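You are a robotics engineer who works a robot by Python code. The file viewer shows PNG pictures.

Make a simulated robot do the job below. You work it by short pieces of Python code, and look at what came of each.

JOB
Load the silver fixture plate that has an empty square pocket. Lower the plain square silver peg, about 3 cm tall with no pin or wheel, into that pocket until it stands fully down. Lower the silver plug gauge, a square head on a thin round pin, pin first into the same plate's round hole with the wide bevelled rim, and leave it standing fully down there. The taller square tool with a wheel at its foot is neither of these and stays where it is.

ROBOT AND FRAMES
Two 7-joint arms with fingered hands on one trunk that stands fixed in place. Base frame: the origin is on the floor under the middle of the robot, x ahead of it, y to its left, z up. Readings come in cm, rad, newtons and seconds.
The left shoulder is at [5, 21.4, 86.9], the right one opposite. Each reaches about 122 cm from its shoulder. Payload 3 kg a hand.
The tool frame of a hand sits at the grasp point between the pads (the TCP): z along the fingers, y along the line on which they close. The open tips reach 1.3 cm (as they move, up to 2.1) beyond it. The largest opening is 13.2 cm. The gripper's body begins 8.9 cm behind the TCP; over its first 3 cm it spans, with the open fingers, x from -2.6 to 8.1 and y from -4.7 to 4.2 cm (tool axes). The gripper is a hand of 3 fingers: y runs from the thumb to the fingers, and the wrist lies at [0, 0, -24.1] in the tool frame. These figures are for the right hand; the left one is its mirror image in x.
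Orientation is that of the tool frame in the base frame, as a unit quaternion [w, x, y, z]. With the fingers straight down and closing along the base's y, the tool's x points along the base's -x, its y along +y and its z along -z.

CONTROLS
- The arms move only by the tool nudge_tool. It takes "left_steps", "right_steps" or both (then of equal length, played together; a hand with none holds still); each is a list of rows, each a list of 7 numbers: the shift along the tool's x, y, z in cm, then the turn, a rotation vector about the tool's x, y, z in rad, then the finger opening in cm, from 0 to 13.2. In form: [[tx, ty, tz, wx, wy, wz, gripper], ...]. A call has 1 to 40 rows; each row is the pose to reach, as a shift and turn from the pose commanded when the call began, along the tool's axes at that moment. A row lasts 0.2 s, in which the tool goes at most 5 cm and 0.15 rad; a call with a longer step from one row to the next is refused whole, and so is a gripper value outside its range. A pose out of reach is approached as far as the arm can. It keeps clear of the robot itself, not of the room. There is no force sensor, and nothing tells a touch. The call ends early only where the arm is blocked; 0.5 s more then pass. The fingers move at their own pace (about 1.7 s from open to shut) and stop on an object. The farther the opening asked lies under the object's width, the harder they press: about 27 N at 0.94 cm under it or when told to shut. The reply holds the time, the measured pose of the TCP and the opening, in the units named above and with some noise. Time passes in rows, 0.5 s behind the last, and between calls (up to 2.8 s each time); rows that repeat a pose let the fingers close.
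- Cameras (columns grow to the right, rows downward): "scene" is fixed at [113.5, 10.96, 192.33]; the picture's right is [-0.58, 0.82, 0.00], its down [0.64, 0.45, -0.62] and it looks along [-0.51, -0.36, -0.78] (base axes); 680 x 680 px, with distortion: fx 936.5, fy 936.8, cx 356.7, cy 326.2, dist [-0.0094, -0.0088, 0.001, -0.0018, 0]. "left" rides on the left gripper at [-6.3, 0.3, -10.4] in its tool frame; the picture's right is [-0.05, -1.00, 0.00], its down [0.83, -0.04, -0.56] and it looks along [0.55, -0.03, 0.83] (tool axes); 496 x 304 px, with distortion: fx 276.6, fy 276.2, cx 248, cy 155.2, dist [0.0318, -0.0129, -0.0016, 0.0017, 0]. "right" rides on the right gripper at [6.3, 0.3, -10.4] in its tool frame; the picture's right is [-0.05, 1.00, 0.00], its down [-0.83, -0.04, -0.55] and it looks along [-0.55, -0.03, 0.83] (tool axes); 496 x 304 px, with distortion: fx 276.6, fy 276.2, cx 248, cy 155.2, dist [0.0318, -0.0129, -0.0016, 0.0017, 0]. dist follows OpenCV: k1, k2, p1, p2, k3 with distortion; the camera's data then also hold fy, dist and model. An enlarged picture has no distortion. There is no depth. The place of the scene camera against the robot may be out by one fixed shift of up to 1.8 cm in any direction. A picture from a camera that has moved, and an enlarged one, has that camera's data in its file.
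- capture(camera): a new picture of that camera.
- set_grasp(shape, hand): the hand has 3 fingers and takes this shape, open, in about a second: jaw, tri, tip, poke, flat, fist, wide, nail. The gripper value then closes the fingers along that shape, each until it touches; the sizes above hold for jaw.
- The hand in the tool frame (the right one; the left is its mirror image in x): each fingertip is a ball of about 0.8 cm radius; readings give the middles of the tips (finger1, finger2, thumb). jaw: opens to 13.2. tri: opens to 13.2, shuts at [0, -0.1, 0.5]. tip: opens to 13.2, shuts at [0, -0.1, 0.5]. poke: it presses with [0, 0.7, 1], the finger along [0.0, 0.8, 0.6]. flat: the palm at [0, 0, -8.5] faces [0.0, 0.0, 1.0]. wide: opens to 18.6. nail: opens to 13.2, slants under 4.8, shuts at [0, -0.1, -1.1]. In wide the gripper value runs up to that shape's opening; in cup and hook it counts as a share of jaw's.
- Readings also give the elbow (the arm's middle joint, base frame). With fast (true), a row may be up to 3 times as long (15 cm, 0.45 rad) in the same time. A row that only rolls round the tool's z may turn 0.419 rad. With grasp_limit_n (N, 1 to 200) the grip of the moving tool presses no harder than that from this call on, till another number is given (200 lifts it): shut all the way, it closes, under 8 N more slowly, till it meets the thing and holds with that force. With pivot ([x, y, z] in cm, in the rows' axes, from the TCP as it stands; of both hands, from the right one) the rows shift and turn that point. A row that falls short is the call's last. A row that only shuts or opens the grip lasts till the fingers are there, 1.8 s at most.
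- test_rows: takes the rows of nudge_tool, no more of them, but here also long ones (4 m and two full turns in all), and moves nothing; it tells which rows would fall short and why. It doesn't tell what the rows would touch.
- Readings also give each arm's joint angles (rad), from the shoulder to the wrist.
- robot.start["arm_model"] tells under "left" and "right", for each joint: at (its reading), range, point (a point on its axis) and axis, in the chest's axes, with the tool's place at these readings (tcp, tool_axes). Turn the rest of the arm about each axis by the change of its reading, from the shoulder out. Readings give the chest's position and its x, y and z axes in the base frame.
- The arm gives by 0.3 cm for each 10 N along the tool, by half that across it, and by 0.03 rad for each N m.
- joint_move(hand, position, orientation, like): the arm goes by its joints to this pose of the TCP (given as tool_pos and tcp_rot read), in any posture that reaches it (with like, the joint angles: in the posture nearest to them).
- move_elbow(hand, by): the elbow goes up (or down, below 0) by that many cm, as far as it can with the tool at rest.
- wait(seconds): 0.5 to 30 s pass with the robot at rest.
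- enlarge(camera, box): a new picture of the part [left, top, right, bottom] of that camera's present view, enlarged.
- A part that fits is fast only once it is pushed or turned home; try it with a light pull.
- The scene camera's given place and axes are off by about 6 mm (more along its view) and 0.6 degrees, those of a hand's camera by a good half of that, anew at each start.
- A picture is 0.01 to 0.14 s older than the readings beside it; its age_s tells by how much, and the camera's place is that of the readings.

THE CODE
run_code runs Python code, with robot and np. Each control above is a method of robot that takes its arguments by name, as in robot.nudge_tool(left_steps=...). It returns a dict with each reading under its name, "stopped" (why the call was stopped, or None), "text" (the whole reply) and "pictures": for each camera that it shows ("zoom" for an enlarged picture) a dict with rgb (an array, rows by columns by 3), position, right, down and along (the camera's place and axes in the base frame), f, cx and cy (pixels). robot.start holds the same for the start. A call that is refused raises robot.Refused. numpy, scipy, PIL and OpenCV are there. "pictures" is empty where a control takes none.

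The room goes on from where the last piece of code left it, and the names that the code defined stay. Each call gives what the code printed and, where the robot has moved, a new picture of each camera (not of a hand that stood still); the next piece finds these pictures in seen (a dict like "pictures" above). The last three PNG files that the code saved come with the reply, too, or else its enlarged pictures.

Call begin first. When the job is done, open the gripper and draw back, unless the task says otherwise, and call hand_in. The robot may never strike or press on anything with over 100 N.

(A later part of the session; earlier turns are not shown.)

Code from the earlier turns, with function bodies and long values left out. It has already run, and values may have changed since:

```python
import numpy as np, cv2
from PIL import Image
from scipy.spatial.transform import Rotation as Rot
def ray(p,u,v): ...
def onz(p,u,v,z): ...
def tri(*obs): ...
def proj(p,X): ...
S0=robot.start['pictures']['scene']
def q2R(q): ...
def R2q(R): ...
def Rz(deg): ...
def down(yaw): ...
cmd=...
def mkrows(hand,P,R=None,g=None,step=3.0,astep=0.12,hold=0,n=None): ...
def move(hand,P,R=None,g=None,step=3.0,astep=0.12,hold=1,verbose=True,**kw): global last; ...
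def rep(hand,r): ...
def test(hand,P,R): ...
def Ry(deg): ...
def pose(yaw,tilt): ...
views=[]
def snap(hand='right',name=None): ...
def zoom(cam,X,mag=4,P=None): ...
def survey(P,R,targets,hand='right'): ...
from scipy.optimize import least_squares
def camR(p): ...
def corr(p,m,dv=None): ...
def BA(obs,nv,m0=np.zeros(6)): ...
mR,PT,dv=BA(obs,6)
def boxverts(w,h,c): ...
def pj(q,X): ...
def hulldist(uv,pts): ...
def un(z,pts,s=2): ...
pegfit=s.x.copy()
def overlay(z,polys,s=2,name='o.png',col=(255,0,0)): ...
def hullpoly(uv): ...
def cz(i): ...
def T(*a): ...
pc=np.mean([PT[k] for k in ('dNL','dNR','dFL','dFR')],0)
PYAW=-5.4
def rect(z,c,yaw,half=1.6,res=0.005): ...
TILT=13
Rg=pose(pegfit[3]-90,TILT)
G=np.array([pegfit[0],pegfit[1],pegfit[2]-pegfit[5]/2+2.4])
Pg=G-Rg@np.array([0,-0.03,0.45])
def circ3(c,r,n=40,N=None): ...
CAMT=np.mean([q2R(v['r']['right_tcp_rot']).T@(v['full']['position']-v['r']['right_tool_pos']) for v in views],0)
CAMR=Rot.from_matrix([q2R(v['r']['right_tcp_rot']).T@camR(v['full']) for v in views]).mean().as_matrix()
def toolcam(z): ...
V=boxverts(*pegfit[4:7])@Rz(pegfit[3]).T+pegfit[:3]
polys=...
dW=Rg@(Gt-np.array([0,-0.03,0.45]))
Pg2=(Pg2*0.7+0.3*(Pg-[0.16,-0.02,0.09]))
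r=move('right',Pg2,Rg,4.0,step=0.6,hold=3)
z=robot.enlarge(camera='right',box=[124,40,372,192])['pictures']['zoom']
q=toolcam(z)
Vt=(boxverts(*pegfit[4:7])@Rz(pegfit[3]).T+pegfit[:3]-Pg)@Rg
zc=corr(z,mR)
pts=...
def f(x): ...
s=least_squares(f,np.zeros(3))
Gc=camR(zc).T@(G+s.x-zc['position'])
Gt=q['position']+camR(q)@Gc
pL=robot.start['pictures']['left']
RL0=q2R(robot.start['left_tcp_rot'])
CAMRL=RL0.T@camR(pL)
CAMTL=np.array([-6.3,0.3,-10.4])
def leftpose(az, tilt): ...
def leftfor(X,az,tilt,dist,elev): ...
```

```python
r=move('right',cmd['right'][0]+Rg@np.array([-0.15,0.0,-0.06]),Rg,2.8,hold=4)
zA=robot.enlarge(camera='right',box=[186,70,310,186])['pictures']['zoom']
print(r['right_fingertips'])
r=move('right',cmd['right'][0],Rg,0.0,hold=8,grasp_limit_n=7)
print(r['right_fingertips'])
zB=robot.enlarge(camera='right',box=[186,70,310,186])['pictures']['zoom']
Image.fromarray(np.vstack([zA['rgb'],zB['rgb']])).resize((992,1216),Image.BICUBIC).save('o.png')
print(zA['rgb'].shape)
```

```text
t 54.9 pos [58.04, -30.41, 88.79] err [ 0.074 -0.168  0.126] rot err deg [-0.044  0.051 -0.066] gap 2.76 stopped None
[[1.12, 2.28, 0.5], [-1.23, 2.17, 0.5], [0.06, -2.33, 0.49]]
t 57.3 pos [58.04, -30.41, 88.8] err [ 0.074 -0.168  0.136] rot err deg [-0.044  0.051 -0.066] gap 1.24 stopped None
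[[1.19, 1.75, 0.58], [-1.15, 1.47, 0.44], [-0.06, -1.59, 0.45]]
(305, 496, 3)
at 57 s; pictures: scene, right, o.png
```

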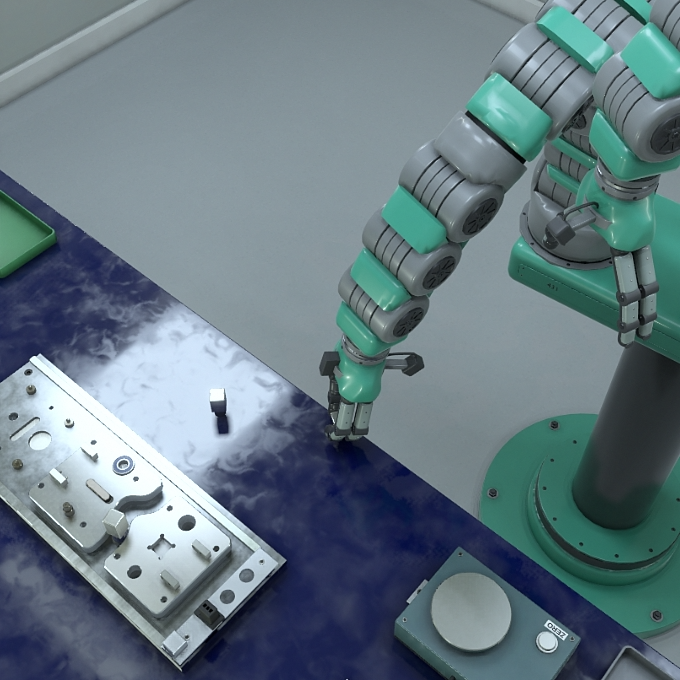

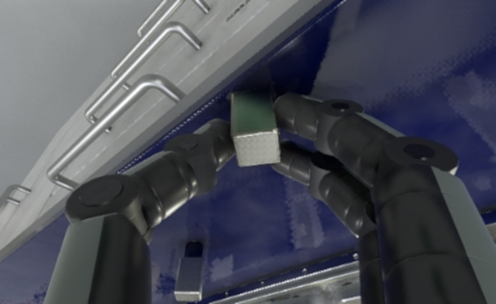

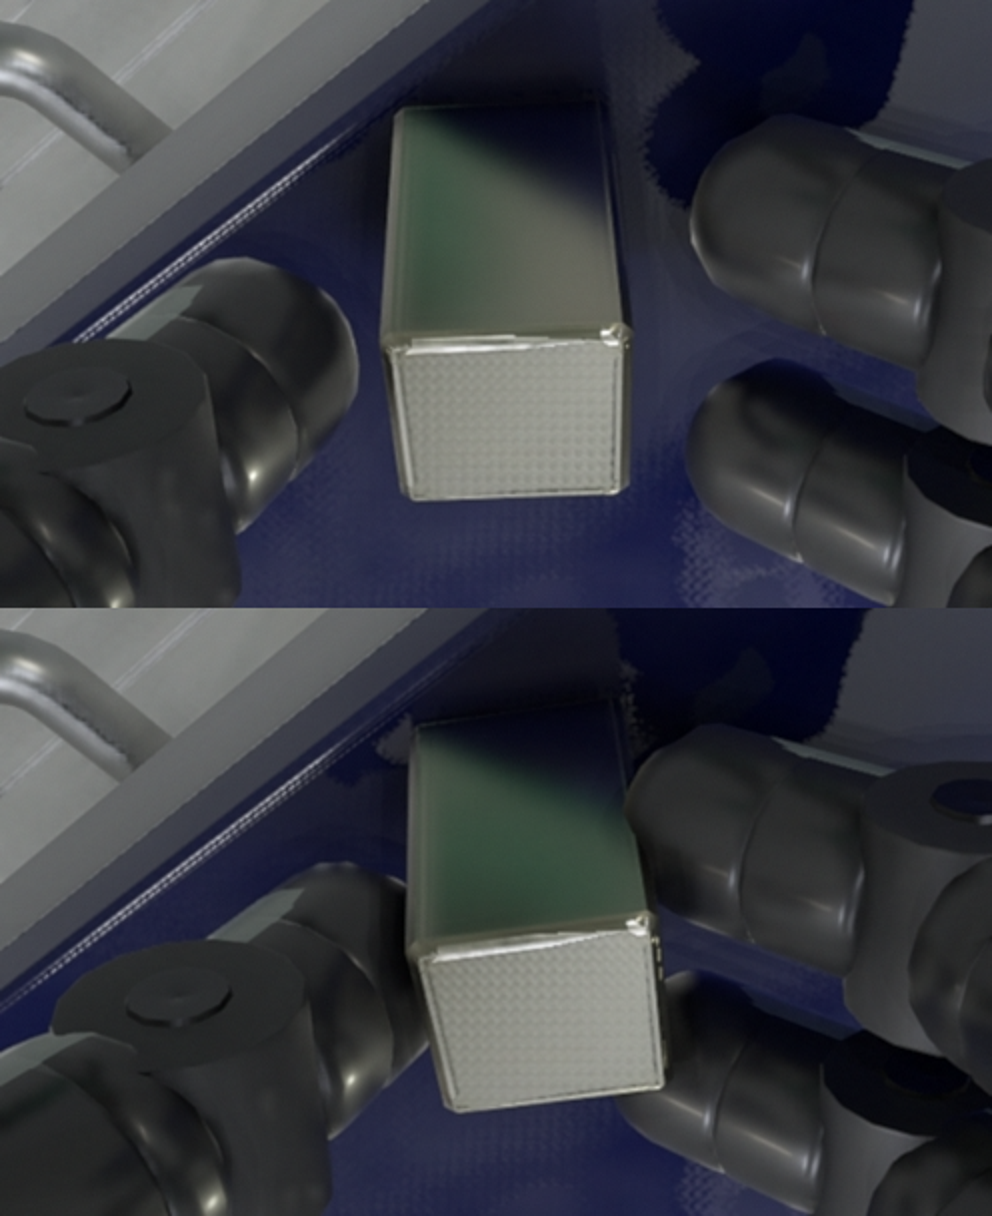

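```python
PW,PH,PC=1.92,3.2,0.09
VP=boxverts(PW,PH,PC)
def fitbox(qs,ptss,c0,R0,V=None,sp=(1,1,1),sr=(0.2,0.2,0.2),quiet=False):
    V=VP if V is None else V
    def f(x):
        X=V@(R0@Rot.from_rotvec(x[3:]).as_matrix()).T+c0+x[:3]
        return np.r_[np.concatenate([hulldist(pj(q,X),p)/0.5 for q,p in zip(qs,ptss)]),x[:3]/sp,x[3:]/sr]
    s=least_squares(f,np.zeros(6),loss='soft_l1');sd=np.sqrt(np.diag(np.linalg.inv(s.jac.T@s.jac)))
    R=R0@Rot.from_rotvec(s.x[3:]).as_matrix()
    if not quiet:print('c',c0+s.x[:3],'drot',np.degrees(s.x[3:]),'sd',sd[:3],np.degrees(sd[3:]),'rms px',0.5*np.sqrt(np.mean(s.fun[:-6]**2)))
    return c0+s.x[:3],R
Rpt0=Rg.T@Rz(pegfit[3]-90)   # peg axes in tool frame
c0=np.array([0,0,0.45])-Rpt0[:,2]*0.8
pA=un(zA,[(394,120),(381,325),(384,360),(400,488),(414,501),(616,495),(629,482),(632,335),(628,300),(607,106),(408,108),(594,99)])
pB=un(zB,np.array([(414,738),(407,930),(411,960),(441,1098),(456,1112),(652,1092),(665,1078),(657,925),(650,890),(622,710),(425,728),(608,700)])-[0,608])
for z_,p_ in ((zA,pA),(zB,pB)):
    c_,R_=fitbox([toolcam(z_)],[p_],c0,Rpt0,sr=(0.003,0.003,0.2));print(' grasp pt',c_+R_[:,2]*0.8)
    c_,R_=fitbox([toolcam(z_)],[p_],c0,Rpt0);print(' grasp pt',c_+R_[:,2]*0.8)
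# finger ball centres from outlines in zA
for nm,p in dict(near=[(692,235),(700,180),(730,143),(790,116),(715,275),(760,303)],far=[(687,450),(697,405),(725,375),(770,359),(705,500),(745,528)],thumb=[(358,365),(345,315),(305,275),(250,258),(205,268),(345,405)]).items():
    p=un(zA,p);q=toolcam(zA)
    D=np.array([ray(q,*u)[1] for u in p])
    n=np.linalg.lstsq(D,np.ones(len(D)),rcond=None)[0];ca=1/np.linalg.norm(n);n*=ca
    t=(0.47-q['position'][2])/n[2];print(nm,q['position']+t*n,'radius',t*np.sqrt(1-ca*ca))
```

```text
c [ 0.303 -0.003  1.018] drot [ 0.062  0.01  -0.178] sd [0.014 0.005 0.028] [0.137 0.167 0.271] rms px 0.40045987071481837
 grasp pt [ 0.123 -0.004  0.239]
c [ 0.299 -0.002  1.022] drot [ 0.147  0.179 -0.146] sd [0.019 0.006 0.034] [0.207 0.673 0.281] rms px 0.3967906728564779
 grasp pt [ 0.117 -0.004  0.243]
c [0.216 0.242 1.163] drot [-0.619 -0.05   4.404] sd [0.021 0.005 0.032] [0.247 0.18  0.347] rms px 0.8128594580184846
 grasp pt [0.037 0.25  0.383]
c [0.233 0.24  1.133] drot [-0.795 -0.912  4.395] sd [0.028 0.006 0.049] [0.246 0.952 0.419] rms px 0.7571550340031741
 grasp pt [0.066 0.25  0.351]
near [1.212 2.285 0.47 ] radius 0.7517597768756007
far [-1.05   2.309  0.47 ] radius 0.7775355705206725
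thumb [ 0.064 -2.198  0.47 ] radius 0.8791745138686288
at 57 s; pictures: none, as the robot has not moved
```

```python
def zoomhand():
    return robot.enlarge(camera='right',box=[186,70,310,186])['pictures']['zoom']
r=move('right',cmd['right'][0],Rg,2.9,hold=4)
z0=zoomhand()
Rg2=pose(pegfit[3]-90+4.4,TILT)
# keep the finger plane's middle fixed, then shift
mid=cmd['right'][0]+Rg@np.array([0,0,0.45])
xh=Rg[:,0].copy();xh[2]=0;xh/=np.linalg.norm(xh)
mid=mid+xh*0.16+Rg[:,1]*0.12+[0,0,-0.05]
r=move('right',mid-Rg2@np.array([0,0,0.45]),Rg2,2.9,hold=4)
zA=zoomhand()
Image.fromarray(np.vstack([z0['rgb'],zA['rgb']])).resize((992,1220),Image.BICUBIC).save('o.png')
```

```text
t 59.5 pos [58.04, -30.41, 88.79] err [ 0.074 -0.168  0.126] rot err deg [-0.044  0.051 -0.066] gap 2.63 stopped None
t 60.6 pos [58.12, -30.1, 88.62] err [ 0.195 -0.049  0.006] rot err deg [ 0.023  0.204 -0.271] gap 2.63 stopped None
at 61 s; pictures: scene, right, o.png
```

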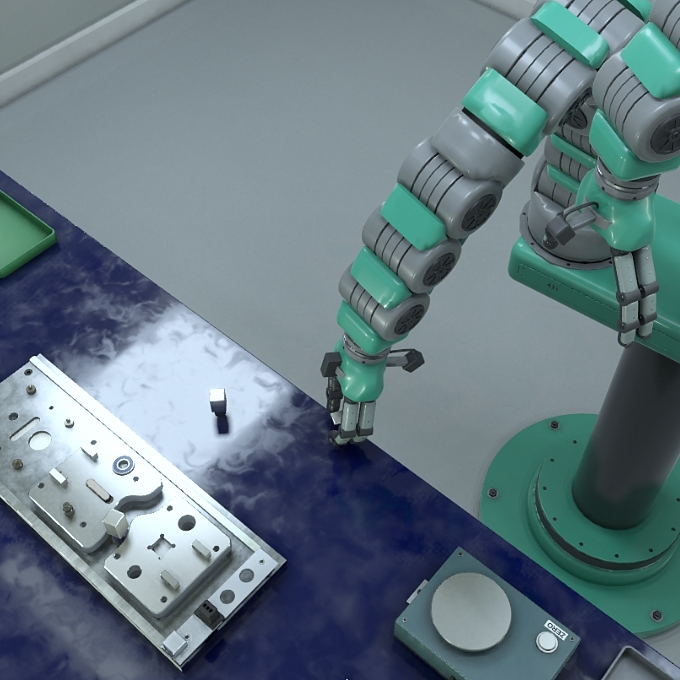

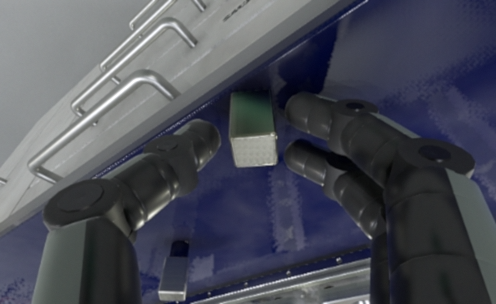

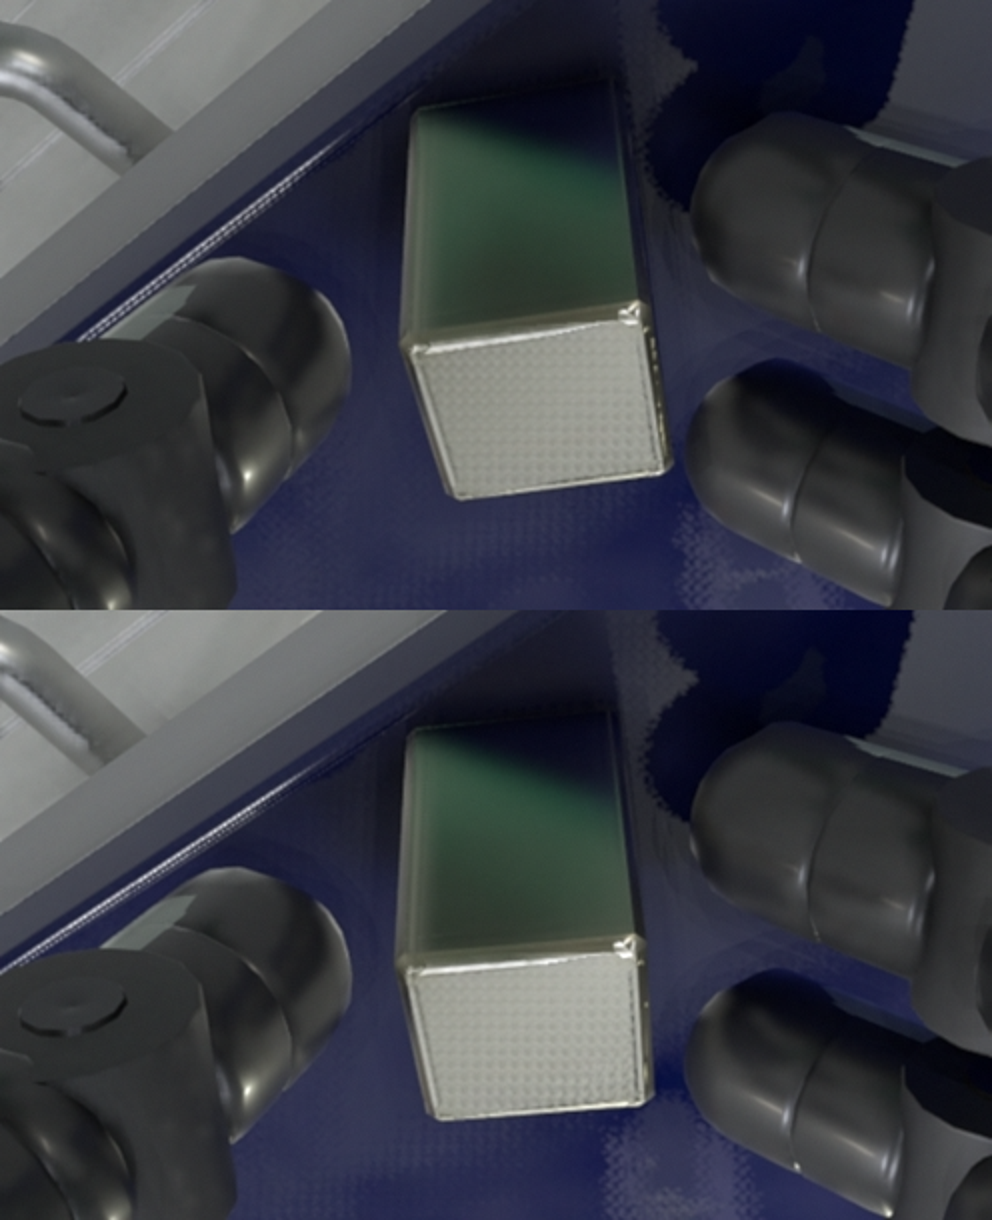

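```python
def un2(z,pts,dy=0):
    pts=np.array(pts,float)-[0,dy];return (pts+.5)/2-.5
pA=un2(zA,[(408,742),(396,950),(400,985),(425,1108),(440,1121),(640,1108),(654,1094),(646,942),(643,915),(617,720),(420,730),(604,711)],610)
c_,R_=fitbox([toolcam(zA)],[pA],c0,Rpt0,sr=(0.003,0.003,0.2));print(' grasp pt',c_+R_[:,2]*0.8)
```

```text
c [0.23  0.153 1.023] drot [ 0.032 -0.038  3.071] sd [0.017 0.006 0.032] [0.142 0.173 0.343] rms px 0.4821169748188541
 grasp pt [0.051 0.153 0.243]
at 61 s; pictures: none, as the robot has not moved
```

```python
gy=pegfit[3]-90+4.4+3.0
Rg3=pose(gy,TILT)
mid=cmd['right'][0]+Rg2@np.array([0,0,0.45])
xh=Rg3[:,0].copy();xh[2]=0;xh/=np.linalg.norm(xh)
mid=mid+xh*0.09+Rg3[:,1]*0.02
r=move('right',mid-Rg3@np.array([0,0,0.45]),Rg3,2.9,hold=4)
zA=zoomhand()
r=move('right',cmd['right'][0],Rg3,0.0,hold=8,grasp_limit_n=7)
print(r['right_fingertips'])
zB=zoomhand()
Image.fromarray(np.vstack([zA['rgb'],zB['rgb']])).resize((992,1220),Image.BICUBIC).save('o.png')
```

```text
t 61.7 pos [58.05, -30.1, 88.65] err [ 0.19  -0.113  0.036] rot err deg [ 0.012  0.09  -0.31 ] gap 2.63 stopped None
t 64.3 pos [58.06, -30.1, 88.64] err [ 0.2   -0.113  0.026] rot err deg [ 0.012  0.09  -0.31 ] gap 1.44 stopped None
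[[1.18, 1.5, 0.54], [-1.2, 1.64, 0.52], [-0.01, -1.63, 0.44]]
at 64 s; pictures: scene, right, o.png
```

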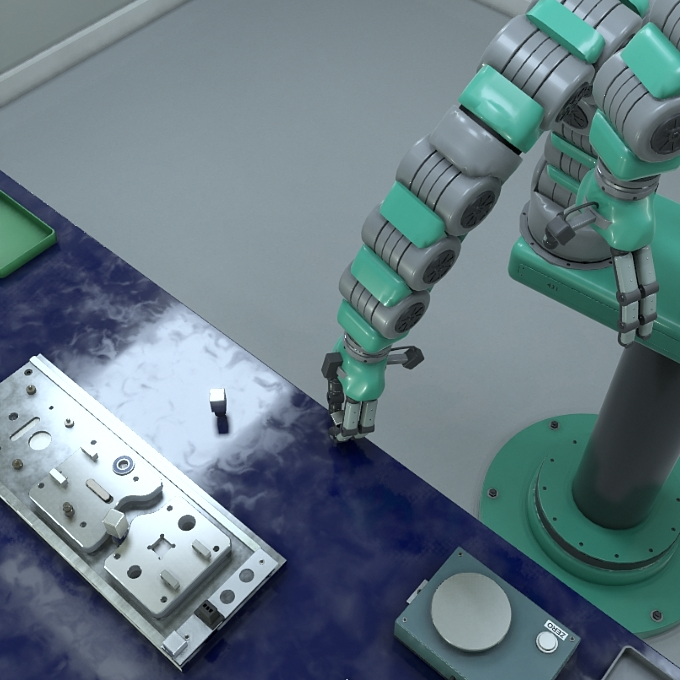

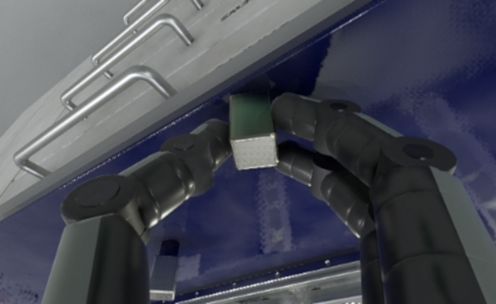

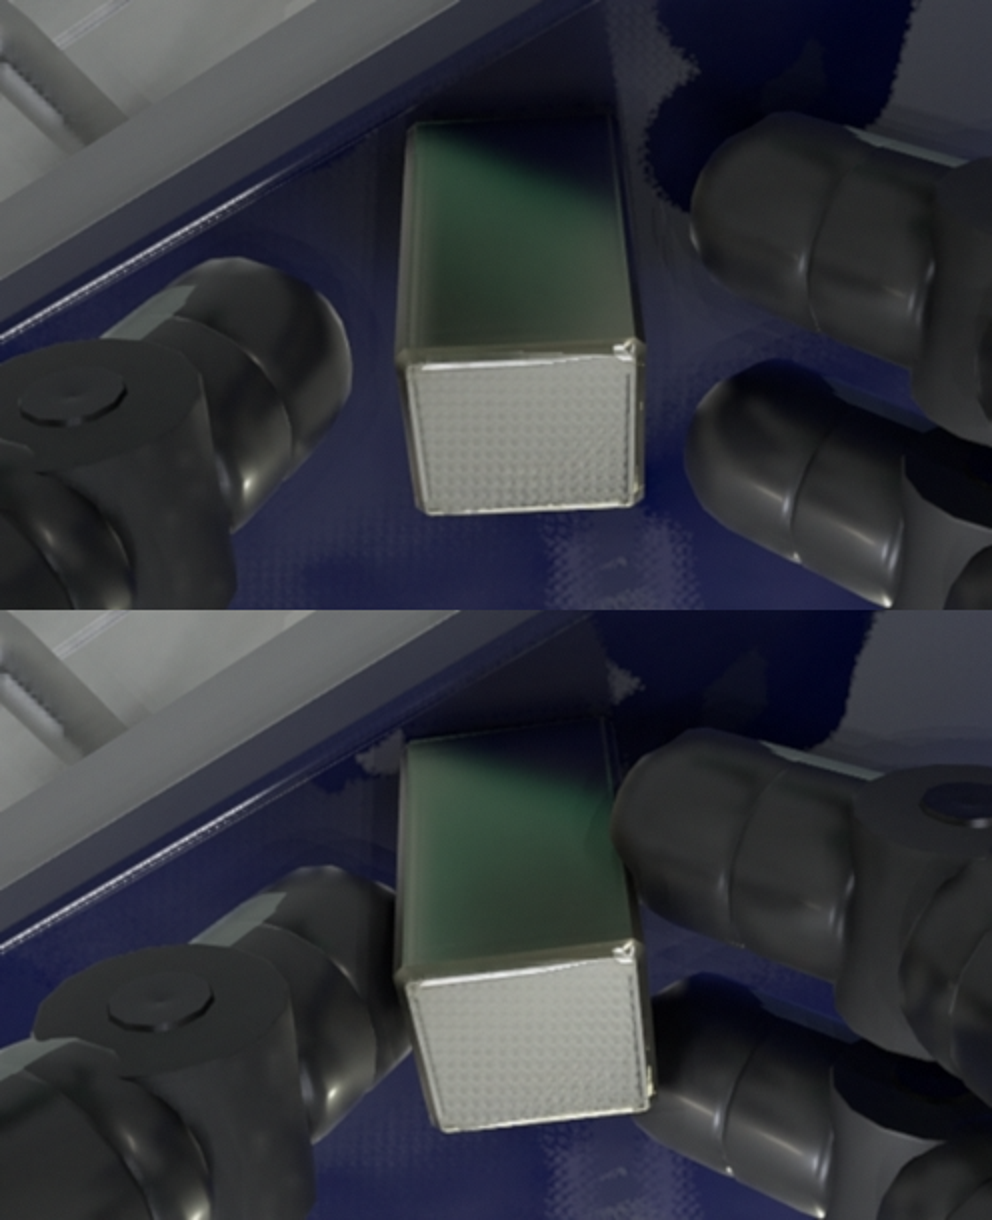

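```python
r=move('right',cmd['right'][0]+[0,0,1.0],step=0.4,hold=3)
z1=zoomhand()
r=robot.wait(seconds=3)
z2=zoomhand()
print(r['right_fingertips'],r['right_finger_gap'])
Image.fromarray(np.vstack([z1['rgb'],z2['rgb']])).resize((992,1220),Image.BICUBIC).save('o.png')
```

```text
t 65.6 pos [58.11, -30.13, 89.66] err [ 0.25  -0.143  0.046] rot err deg [ 0.012  0.09  -0.31 ] gap 1.35 stopped None
[[1.18, 1.5, 0.54], [-1.14, 1.44, 0.53], [0.06, -1.47, 0.44]] 1.35
at 69 s; pictures: scene, right, o.png
```

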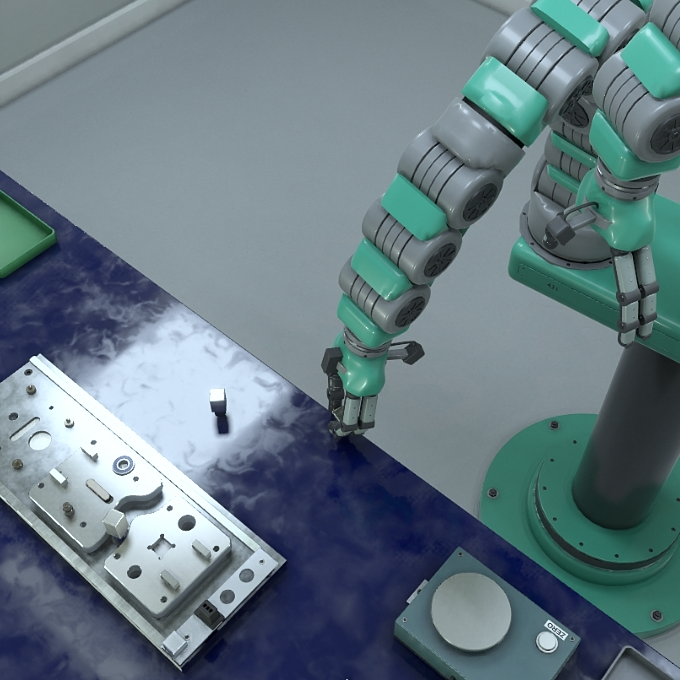

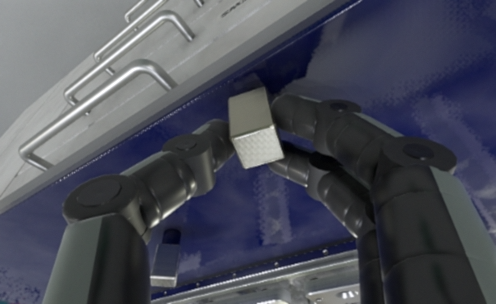

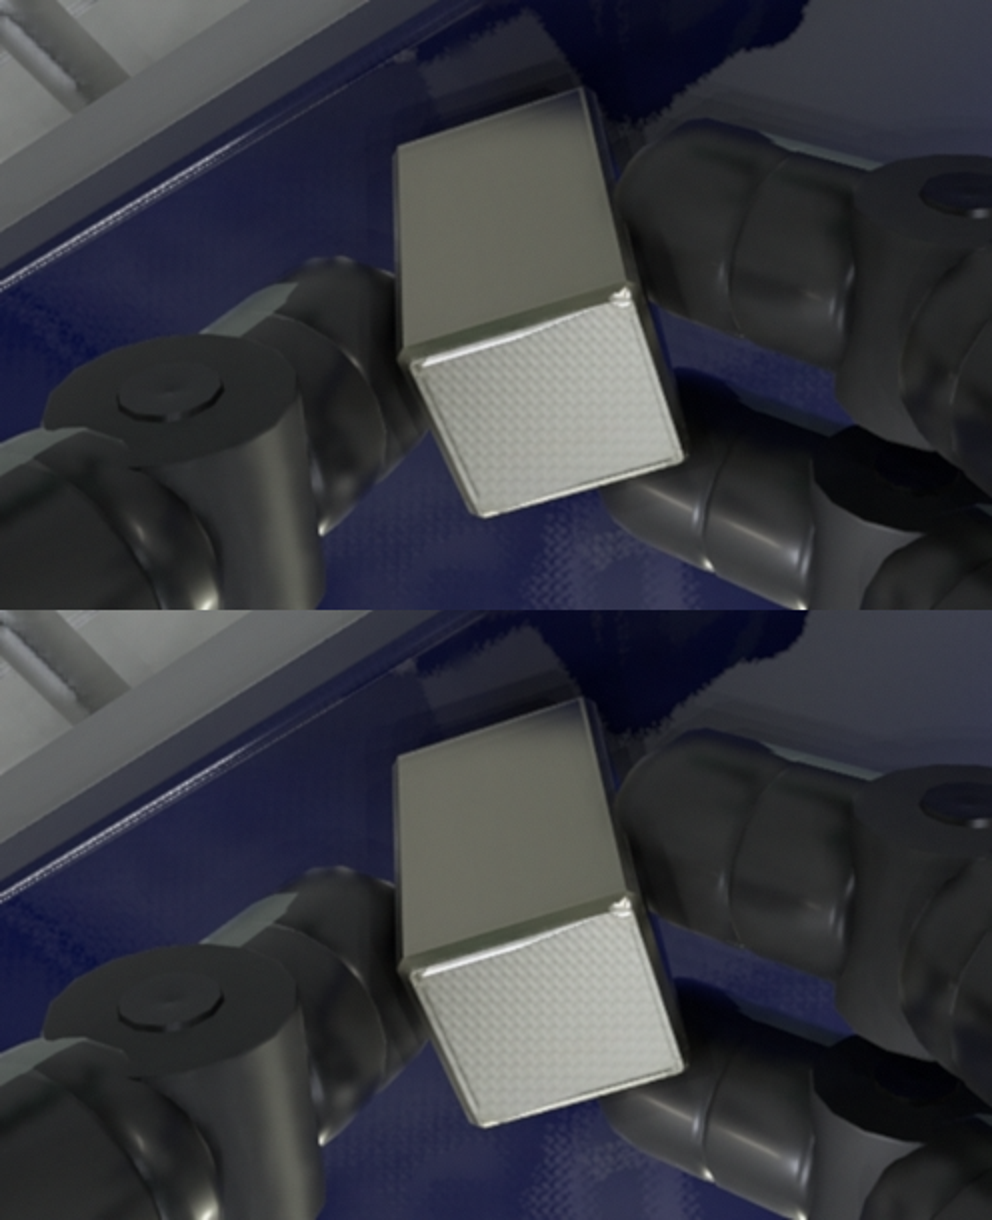

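```python
pA=un2(z2,[(393,775),(397,965),(403,988),(466,1117),(484,1128),(676,1075),(687,1060),(639,903),(630,860),(594,708),(405,757),(575,700)],610)
c_,R_=fitbox([toolcam(z2)],[pA],c0,Rpt0);print(' grasp pt',c_+R_[:,2]*0.8)
print('peg axis in base',cmd['right'][1]@R_[:,2])
r=move('right',cmd['right'][0]+[8,0,0],step=0.8,hold=3)
z3=zoomhand()
Image.fromarray(z3['rgb']).resize((992,610),Image.BICUBIC).save('o.png')
print(r['right_fingertips'])
```

```text
c [0.236 0.199 1.066] drot [-4.284 -3.73  14.403] sd [0.033 0.014 0.055] [0.587 0.875 0.5  ] rms px 1.5554536712189946
 grasp pt [0.114 0.252 0.278]
peg axis in base [-0.022  0.096  0.995]
t 71.3 pos [65.98, -29.93, 89.61] err [ 0.12   0.057 -0.004] rot err deg [-0.096 -0.248 -0.333] gap 1.33 stopped None
[[1.18, 1.5, 0.54], [-1.14, 1.44, 0.53], [0.06, -1.47, 0.44]]
at 71 s; pictures: scene, right, o.png
```

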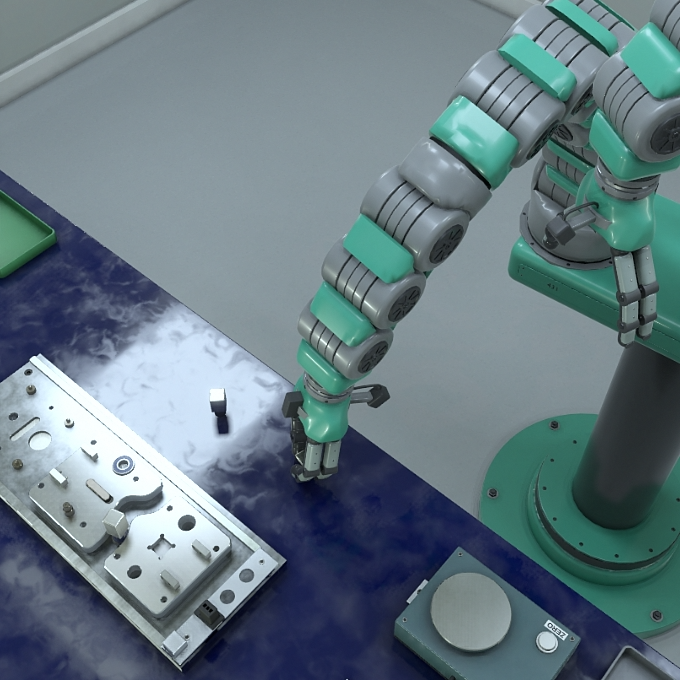

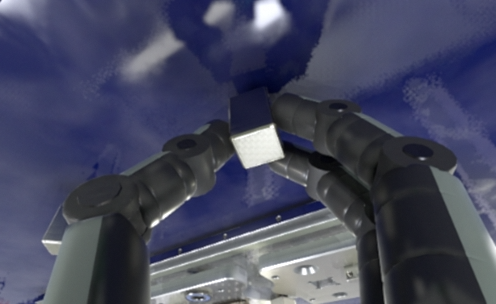

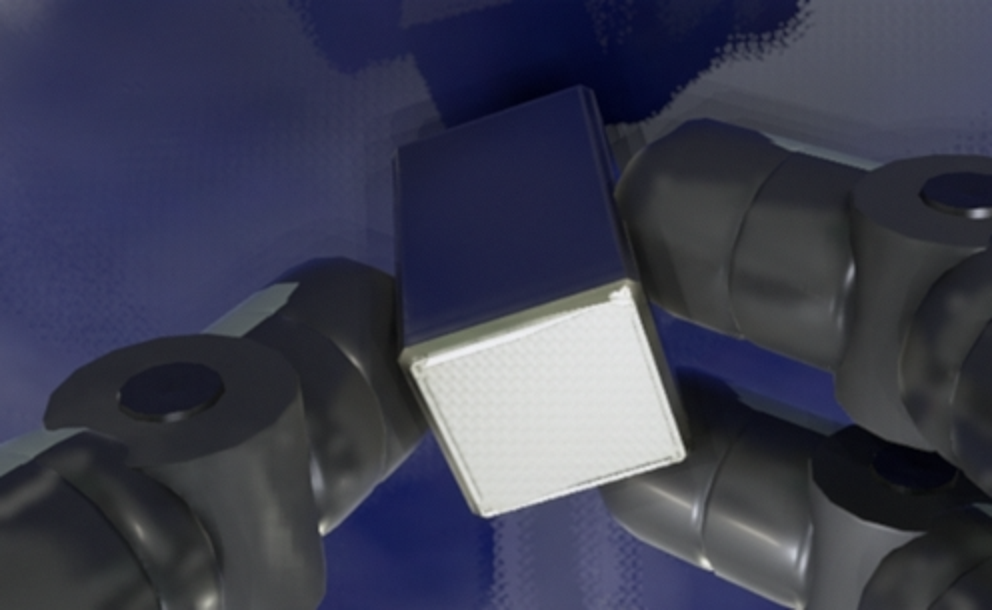

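```python
def leftlook(X,az,elev,dist,roll,off=0):
    a=np.array([np.cos(np.radians(az))*np.cos(np.radians(elev)),np.sin(np.radians(az))*np.cos(np.radians(elev)),-np.sin(np.radians(elev))])
    cam=X-dist*a
    up=np.array([0,0,1.])-a*a[2];up/=np.linalg.norm(up)
    dn=Rot.from_rotvec(a*np.radians(roll)).apply(up);rt=np.cross(dn,a)
    C=np.stack([rt,dn,a],1)@Rot.from_euler('x',-off,degrees=True).as_matrix()
    R=C@CAMRL.T
    return cam-R@CAMTL,R
for az in (-92,-80):
  for dist in (32,40):
    for roll in (-70,-45,-20,20,45,70):
        P,R=leftlook(pc+[0,0,0.5],az,26,dist,roll)
        print(az,dist,roll,P,R[:,2],test('left',P,R).split('\n')[0][:230])
for nm,uv,z in [('scale',(395,628),92),('scale',(460,548),92),('scale',(580,640),92),('pan',(470,610),93)]:print(nm,onz(S0,*uv,z))
```

```text
-92 32 -70 [ 85.21  -18.309  98.417] [-0.545 -0.646 -0.535] left hand would fall short: row 1 (row 1: joint 6 at its end (1 is at the shoulder); short by 41.1 cm and 2.496 rad; no clear posture reaches the last pose from here)
-92 32 -45 [ 85.326 -18.225  98.236] [-0.413 -0.561 -0.717] left hand would fall short: row 1 (row 1: joint 6 at its end (1 is at the shoulder); short by 38.3 cm and 2.059 rad; no clear posture reaches the last pose from here)
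-92 32 -20 [ 85.515 -18.172  98.114] [-0.208 -0.512 -0.834] left hand would fall short: row 1 (row 1: joint 6 at its end (1 is at the shoulder); short by 31.7 cm and 1.484 rad; no clear posture reaches the last pose from here; it does with the tool turned by [0.105, -0.454, 0.244] rad abou
-92 32 20 [ 85.879 -18.176  98.096] [ 0.171 -0.525 -0.834] left hand would fall short: row 1 (row 1: joint 7 at its end (1 is at the shoulder); short by 4.7 cm and 0.175 rad; no clear posture reaches the last pose from here; it does with the tool turned by [-0.087, -0.209, 0.122] rad abou
-92 32 45 [ 86.078 -18.232  98.197] [ 0.372 -0.588 -0.718] every row is in reach
-92 32 70 [ 86.21  -18.319  98.365] [ 0.498 -0.682 -0.536] every row is in reach
-92 40 -70 [ 85.461 -11.123 101.924] [-0.545 -0.646 -0.535] left hand would fall short: row 1 (row 1: joint 6 at its end (1 is at the shoulder); short by 39.3 cm and 2.496 rad; no clear posture reaches the last pose from here)
-92 40 -45 [ 85.576 -11.039 101.743] [-0.413 -0.561 -0.717] left hand would fall short: row 1 (row 1: joint 6 at its end (1 is at the shoulder); short by 36.7 cm and 2.077 rad; no clear posture reaches the last pose from here)
-92 40 -20 [ 85.766 -10.986 101.621] [-0.208 -0.512 -0.834] left hand would fall short: row 1 (row 1: joint 6 at its end (1 is at the shoulder); short by 31.0 cm and 1.518 rad; no clear posture reaches the last pose from here; it does with the tool turned by [0.105, -0.454, 0.244] rad abou
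-92 40 20 [ 86.13  -10.99  101.603] [ 0.171 -0.525 -0.834] left hand would fall short: row 1 (row 1: joint 7 at its end (1 is at the shoulder); short by 3.3 cm and 0.122 rad; no clear posture reaches the last pose from here; it does with the tool turned by [-0.087, -0.209, 0.122] rad abou
-92 40 45 [ 86.329 -11.046 101.704] [ 0.372 -0.588 -0.718] every row is in reach
-92 40 70 [ 86.461 -11.133 101.872] [ 0.498 -0.682 -0.536] every row is in reach
-80 32 -70 [ 81.483 -18.677  98.417] [-0.399 -0.745 -0.535] left hand would fall short: row 1 (row 1: joint 6 at its end (1 is at the shoulder); short by 38.3 cm and 2.653 rad; no clear posture reaches the last pose from here; it does with the tool turned by [0.209, -0.349, 0.332] rad abou
-80 32 -45 [ 81.578 -18.57   98.236] [-0.287 -0.635 -0.717] left hand would fall short: row 1 (row 1: joint 6 at its end (1 is at the shoulder); short by 34.9 cm and 2.164 rad; no clear posture reaches the last pose from here; it does with the tool turned by [0.0, -0.384, 0.349] rad about 
-80 32 -20 [ 81.753 -18.48   98.114] [-0.097 -0.544 -0.834] left hand would fall short: row 1 (row 1: joint 6 at its end (1 is at the shoulder); short by 23.2 cm and 1.274 rad; no clear posture reaches the last pose from here; it does with the tool turned by [0.105, -0.209, 0.122] rad abou
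-80 32 20 [ 82.109 -18.407  98.096] [ 0.277 -0.478 -0.834] left hand would fall short: row 1 (row 1: joint 7 at its end (1 is at the shoulder); short by 4.3 cm and 0.192 rad; another posture of the arm reaches the last pose)
-80 32 45 [ 82.316 -18.421  98.197] [ 0.486 -0.498 -0.718] every row is in reach
-80 32 70 [ 82.463 -18.479  98.365] [ 0.629 -0.563 -0.536] every row is in reach
-80 40 -70 [ 80.234 -11.596 101.924] [-0.399 -0.745 -0.535] left hand would fall short: row 1 (row 1: joint 6 at its end (1 is at the shoulder); short by 35.0 cm and 2.67 rad; no clear posture reaches the last pose from here; it does with the tool turned by [0.209, -0.349, 0.332] rad about
-80 40 -45 [ 80.33  -11.489 101.743] [-0.287 -0.635 -0.717] left hand would fall short: row 1 (row 1: joint 6 at its end (1 is at the shoulder); short by 32.0 cm and 2.164 rad; no clear posture reaches the last pose from here; it does with the tool turned by [0.0, -0.192, 0.175] rad about 
-80 40 -20 [ 80.504 -11.399 101.621] [-0.097 -0.544 -0.834] left hand would fall short: row 1 (row 1: joint 6 at its end (1 is at the shoulder); short by 21.3 cm and 1.274 rad; no clear posture reaches the last pose from here; it does with the tool turned by [0.105, -0.209, 0.122] rad abou
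-80 40 20 [ 80.861 -11.326 101.603] [ 0.277 -0.478 -0.834] left hand would fall short: row 1 (row 1: joint 7 at its end (1 is at the shoulder); short by 2.1 cm and 0.105 rad; another posture of the arm reaches the last pose)
-80 40 45 [ 81.068 -11.34  101.704] [ 0.486 -0.498 -0.718] every row is in reach
-80 40 70 [ 81.215 -11.397 101.872] [ 0.629 -0.563 -0.536] every row is in reach
scale [80.    -7.506 92.   ]
scale [67.872 -6.589 92.   ]
scale [69.581  9.654 92.   ]
pan [73.95  -1.719 93.   ]
at 71 s; pictures: scene
```

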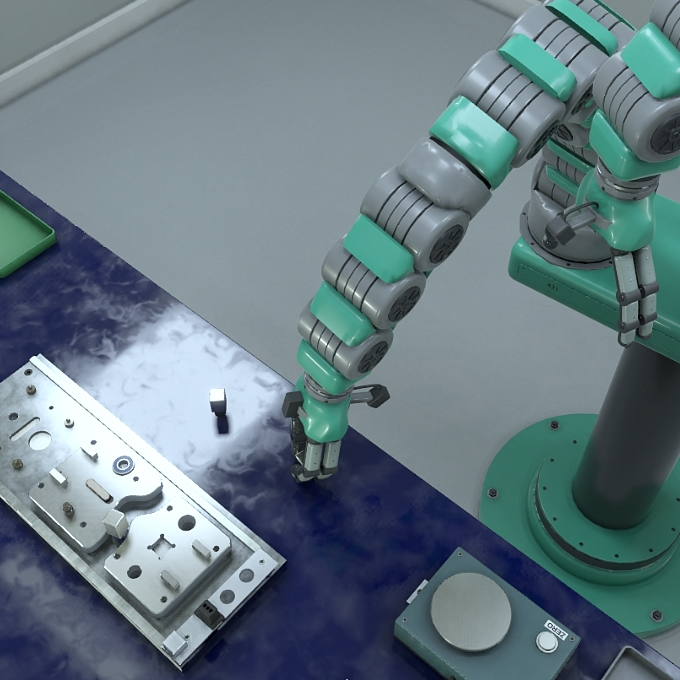

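```python
P,R=leftlook(pc+[0,0,0.5],-94,26,38,45)
print(P,test('left',P+[0,3,6],R))
r=move('left',P+[0,3,6],R,7.0,hold=1)
r=move('left',P,R,7.0,step=2,hold=3)
fullL=robot.capture(camera='left')['pictures']['left']
zL0=zoom('left',pc+[0,0,0.3],4,fullL)
Image.fromarray(zL0['rgb']).resize((992,608),Image.BICUBIC).save('o.png');print(zL0['rgb'].shape)
```

```text
[ 87.082 -12.898 100.827] every row is in reach
left fingertips at the last pose, as now bent (base frame): [[83.3, -6.5, 101.5], [81.7, -8.2, 102.1], [92.1, -13.2, 111.5]]
t 75.2 pos [87.06, -9.99, 106.96] err [-0.022 -0.092  0.133] rot err deg [ 0.018  0.345 -0.107] gap 6.89 stopped None
t 76.7 pos [87.04, -12.93, 100.93] err [-0.042 -0.032  0.103] rot err deg [-0.031  0.203 -0.068] gap 6.89 stopped None
(305, 496, 3)
at 77 s; pictures: scene, left, o.png
```

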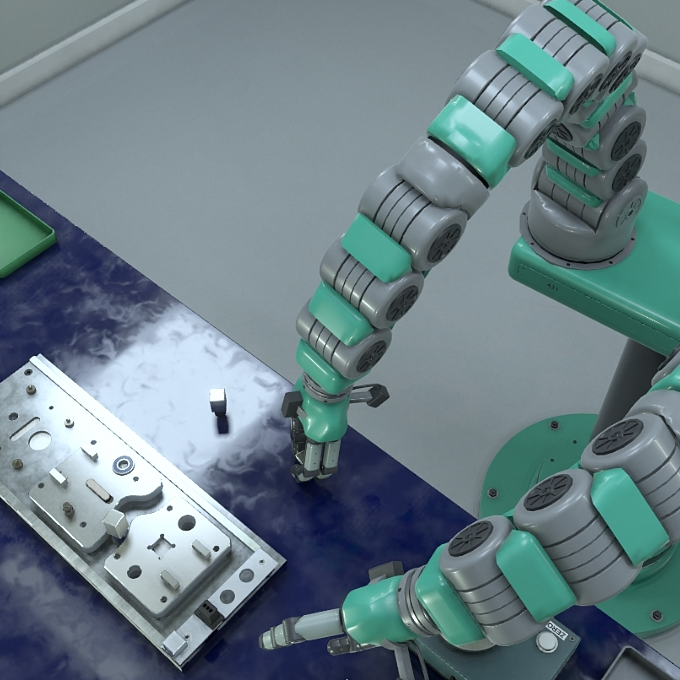

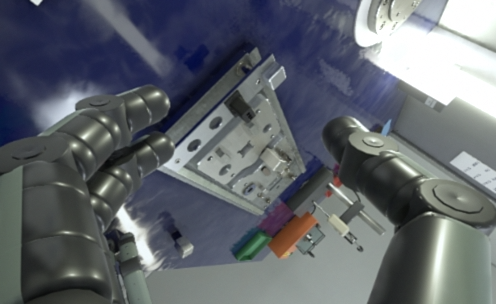

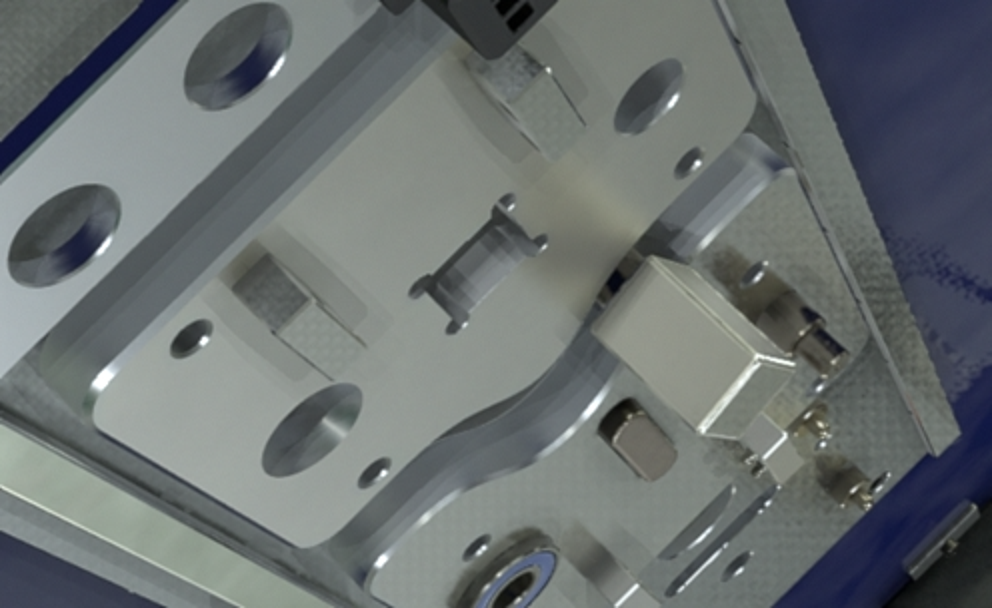

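```python
P,R=leftlook(pc+[0,0,0.5],-94,24,31,45)
print(P,test('left',P,R))
r=move('left',P,R,7.0,step=1.5,hold=3)
cpt,Rpt=c_.copy(),R_.copy()
Rh=Rz(PYAW)@Rpt.T
def tcp_for(bottom,Rh): return np.array(bottom)-Rh@(cpt-Rpt[:,2]*PH/2)
Pa=tcp_for(pc+[0,0,2.5],Rh);print(Pa,Rh)
r=move('right',cmd['right'][0]+[0,0,6.0],step=1,hold=0)
print(test('right',Pa+[0,0,1],Rh));print(test('right',Pa-[0,0,3.5],Rh))
```

```text
[ 86.661 -18.909  97.157] every row is in reach
left fingertips at the last pose, as now bent (base frame): [[84.9, -16.9, 93.8], [83.3, -18.5, 94.5], [89.7, -20.8, 99.9]]
t 78.4 pos [86.71, -18.97, 97.2] err [ 0.049 -0.061  0.043] rot err deg [0.09  0.196 0.098] gap 6.89 stopped None
[ 85.069 -36.501  94.528] [[-0.926  0.341  0.165]
 [ 0.347  0.938  0.009]
 [-0.152  0.066 -0.986]]
t 80.0 pos [65.82, -30.13, 95.58] err [-0.04  -0.143 -0.034] rot err deg [ 0.191 -0.101 -0.316] gap 1.33 stopped None
every row is in reach
right fingertips at the last pose, as now bent (base frame): [[84.7, -34.7, 95.0], [86.8, -35.7, 95.4], [84.7, -38.0, 95.1]]
every row is in reach
right fingertips at the last pose, as now bent (base frame): [[84.7, -34.7, 90.5], [86.8, -35.7, 90.9], [84.7, -38.0, 90.6]]
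at 80 s; pictures: scene, right, left
```

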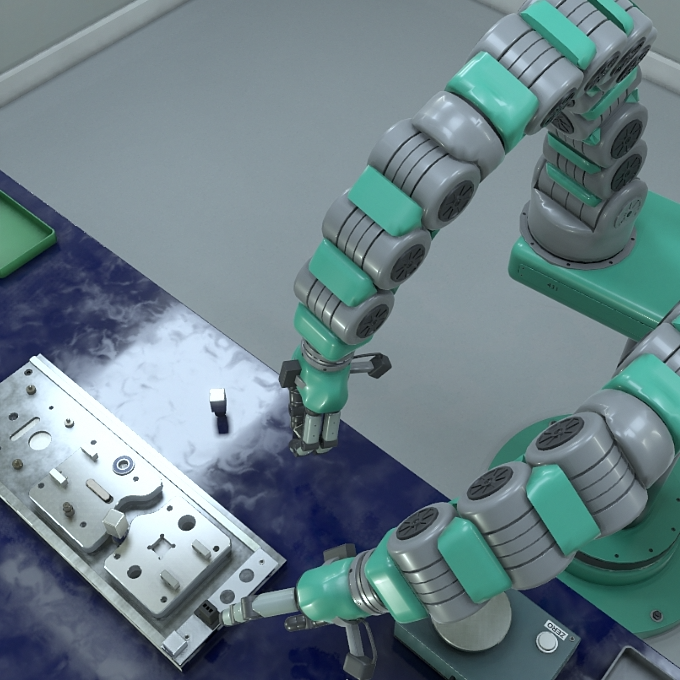

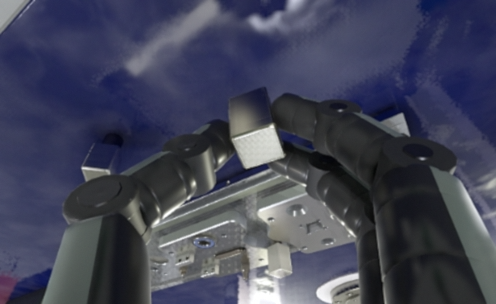

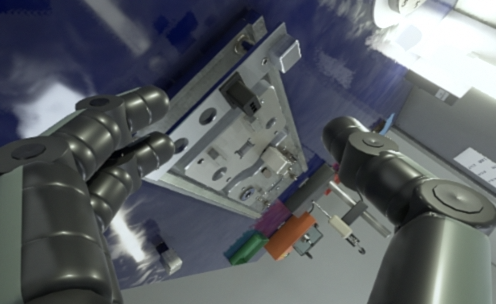

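```python
fullL=robot.capture(camera='left')['pictures']['left']
u,v=proj(fullL,pc+[0,0,0.8])[0];LB=[int(u-62),int(v-38),int(u+62),int(v+38)];print(LB)
zLref=robot.enlarge(camera='left',box=LB)['pictures']['zoom']
r=move('right',Pa+[0,0,1],Rh,step=1.2,astep=0.04,hold=0)
r=move('right',Pa,Rh,step=0.5,hold=4)
def up2(z): return np.array(Image.fromarray(z['rgb']).resize((z['rgb'].shape[1]*2,z['rgb'].shape[0]*2),Image.BICUBIC))
zL=robot.enlarge(camera='left',box=LB)['pictures']['zoom']
RB=[166,40,330,180]
zR=robot.enlarge(camera='right',box=RB)['pictures']['zoom']
Image.fromarray(up2(zLref)).save('a.png');Image.fromarray(up2(zL)).save('b.png');Image.fromarray(up2(zR)).save('c.png')
```

```text
[187, 119, 311, 195]
t 83.9 pos [85.06, -36.53, 95.63] err [-0.009 -0.029  0.102] rot err deg [-0.224 -0.084 -0.365] gap 1.33 stopped None
t 85.2 pos [85.24, -36.67, 94.62] err [ 0.171 -0.169  0.092] rot err deg [-0.256 -0.189 -0.235] gap 1.18 stopped None
at 85 s; pictures: scene, right, a.png, b.png, c.png
```

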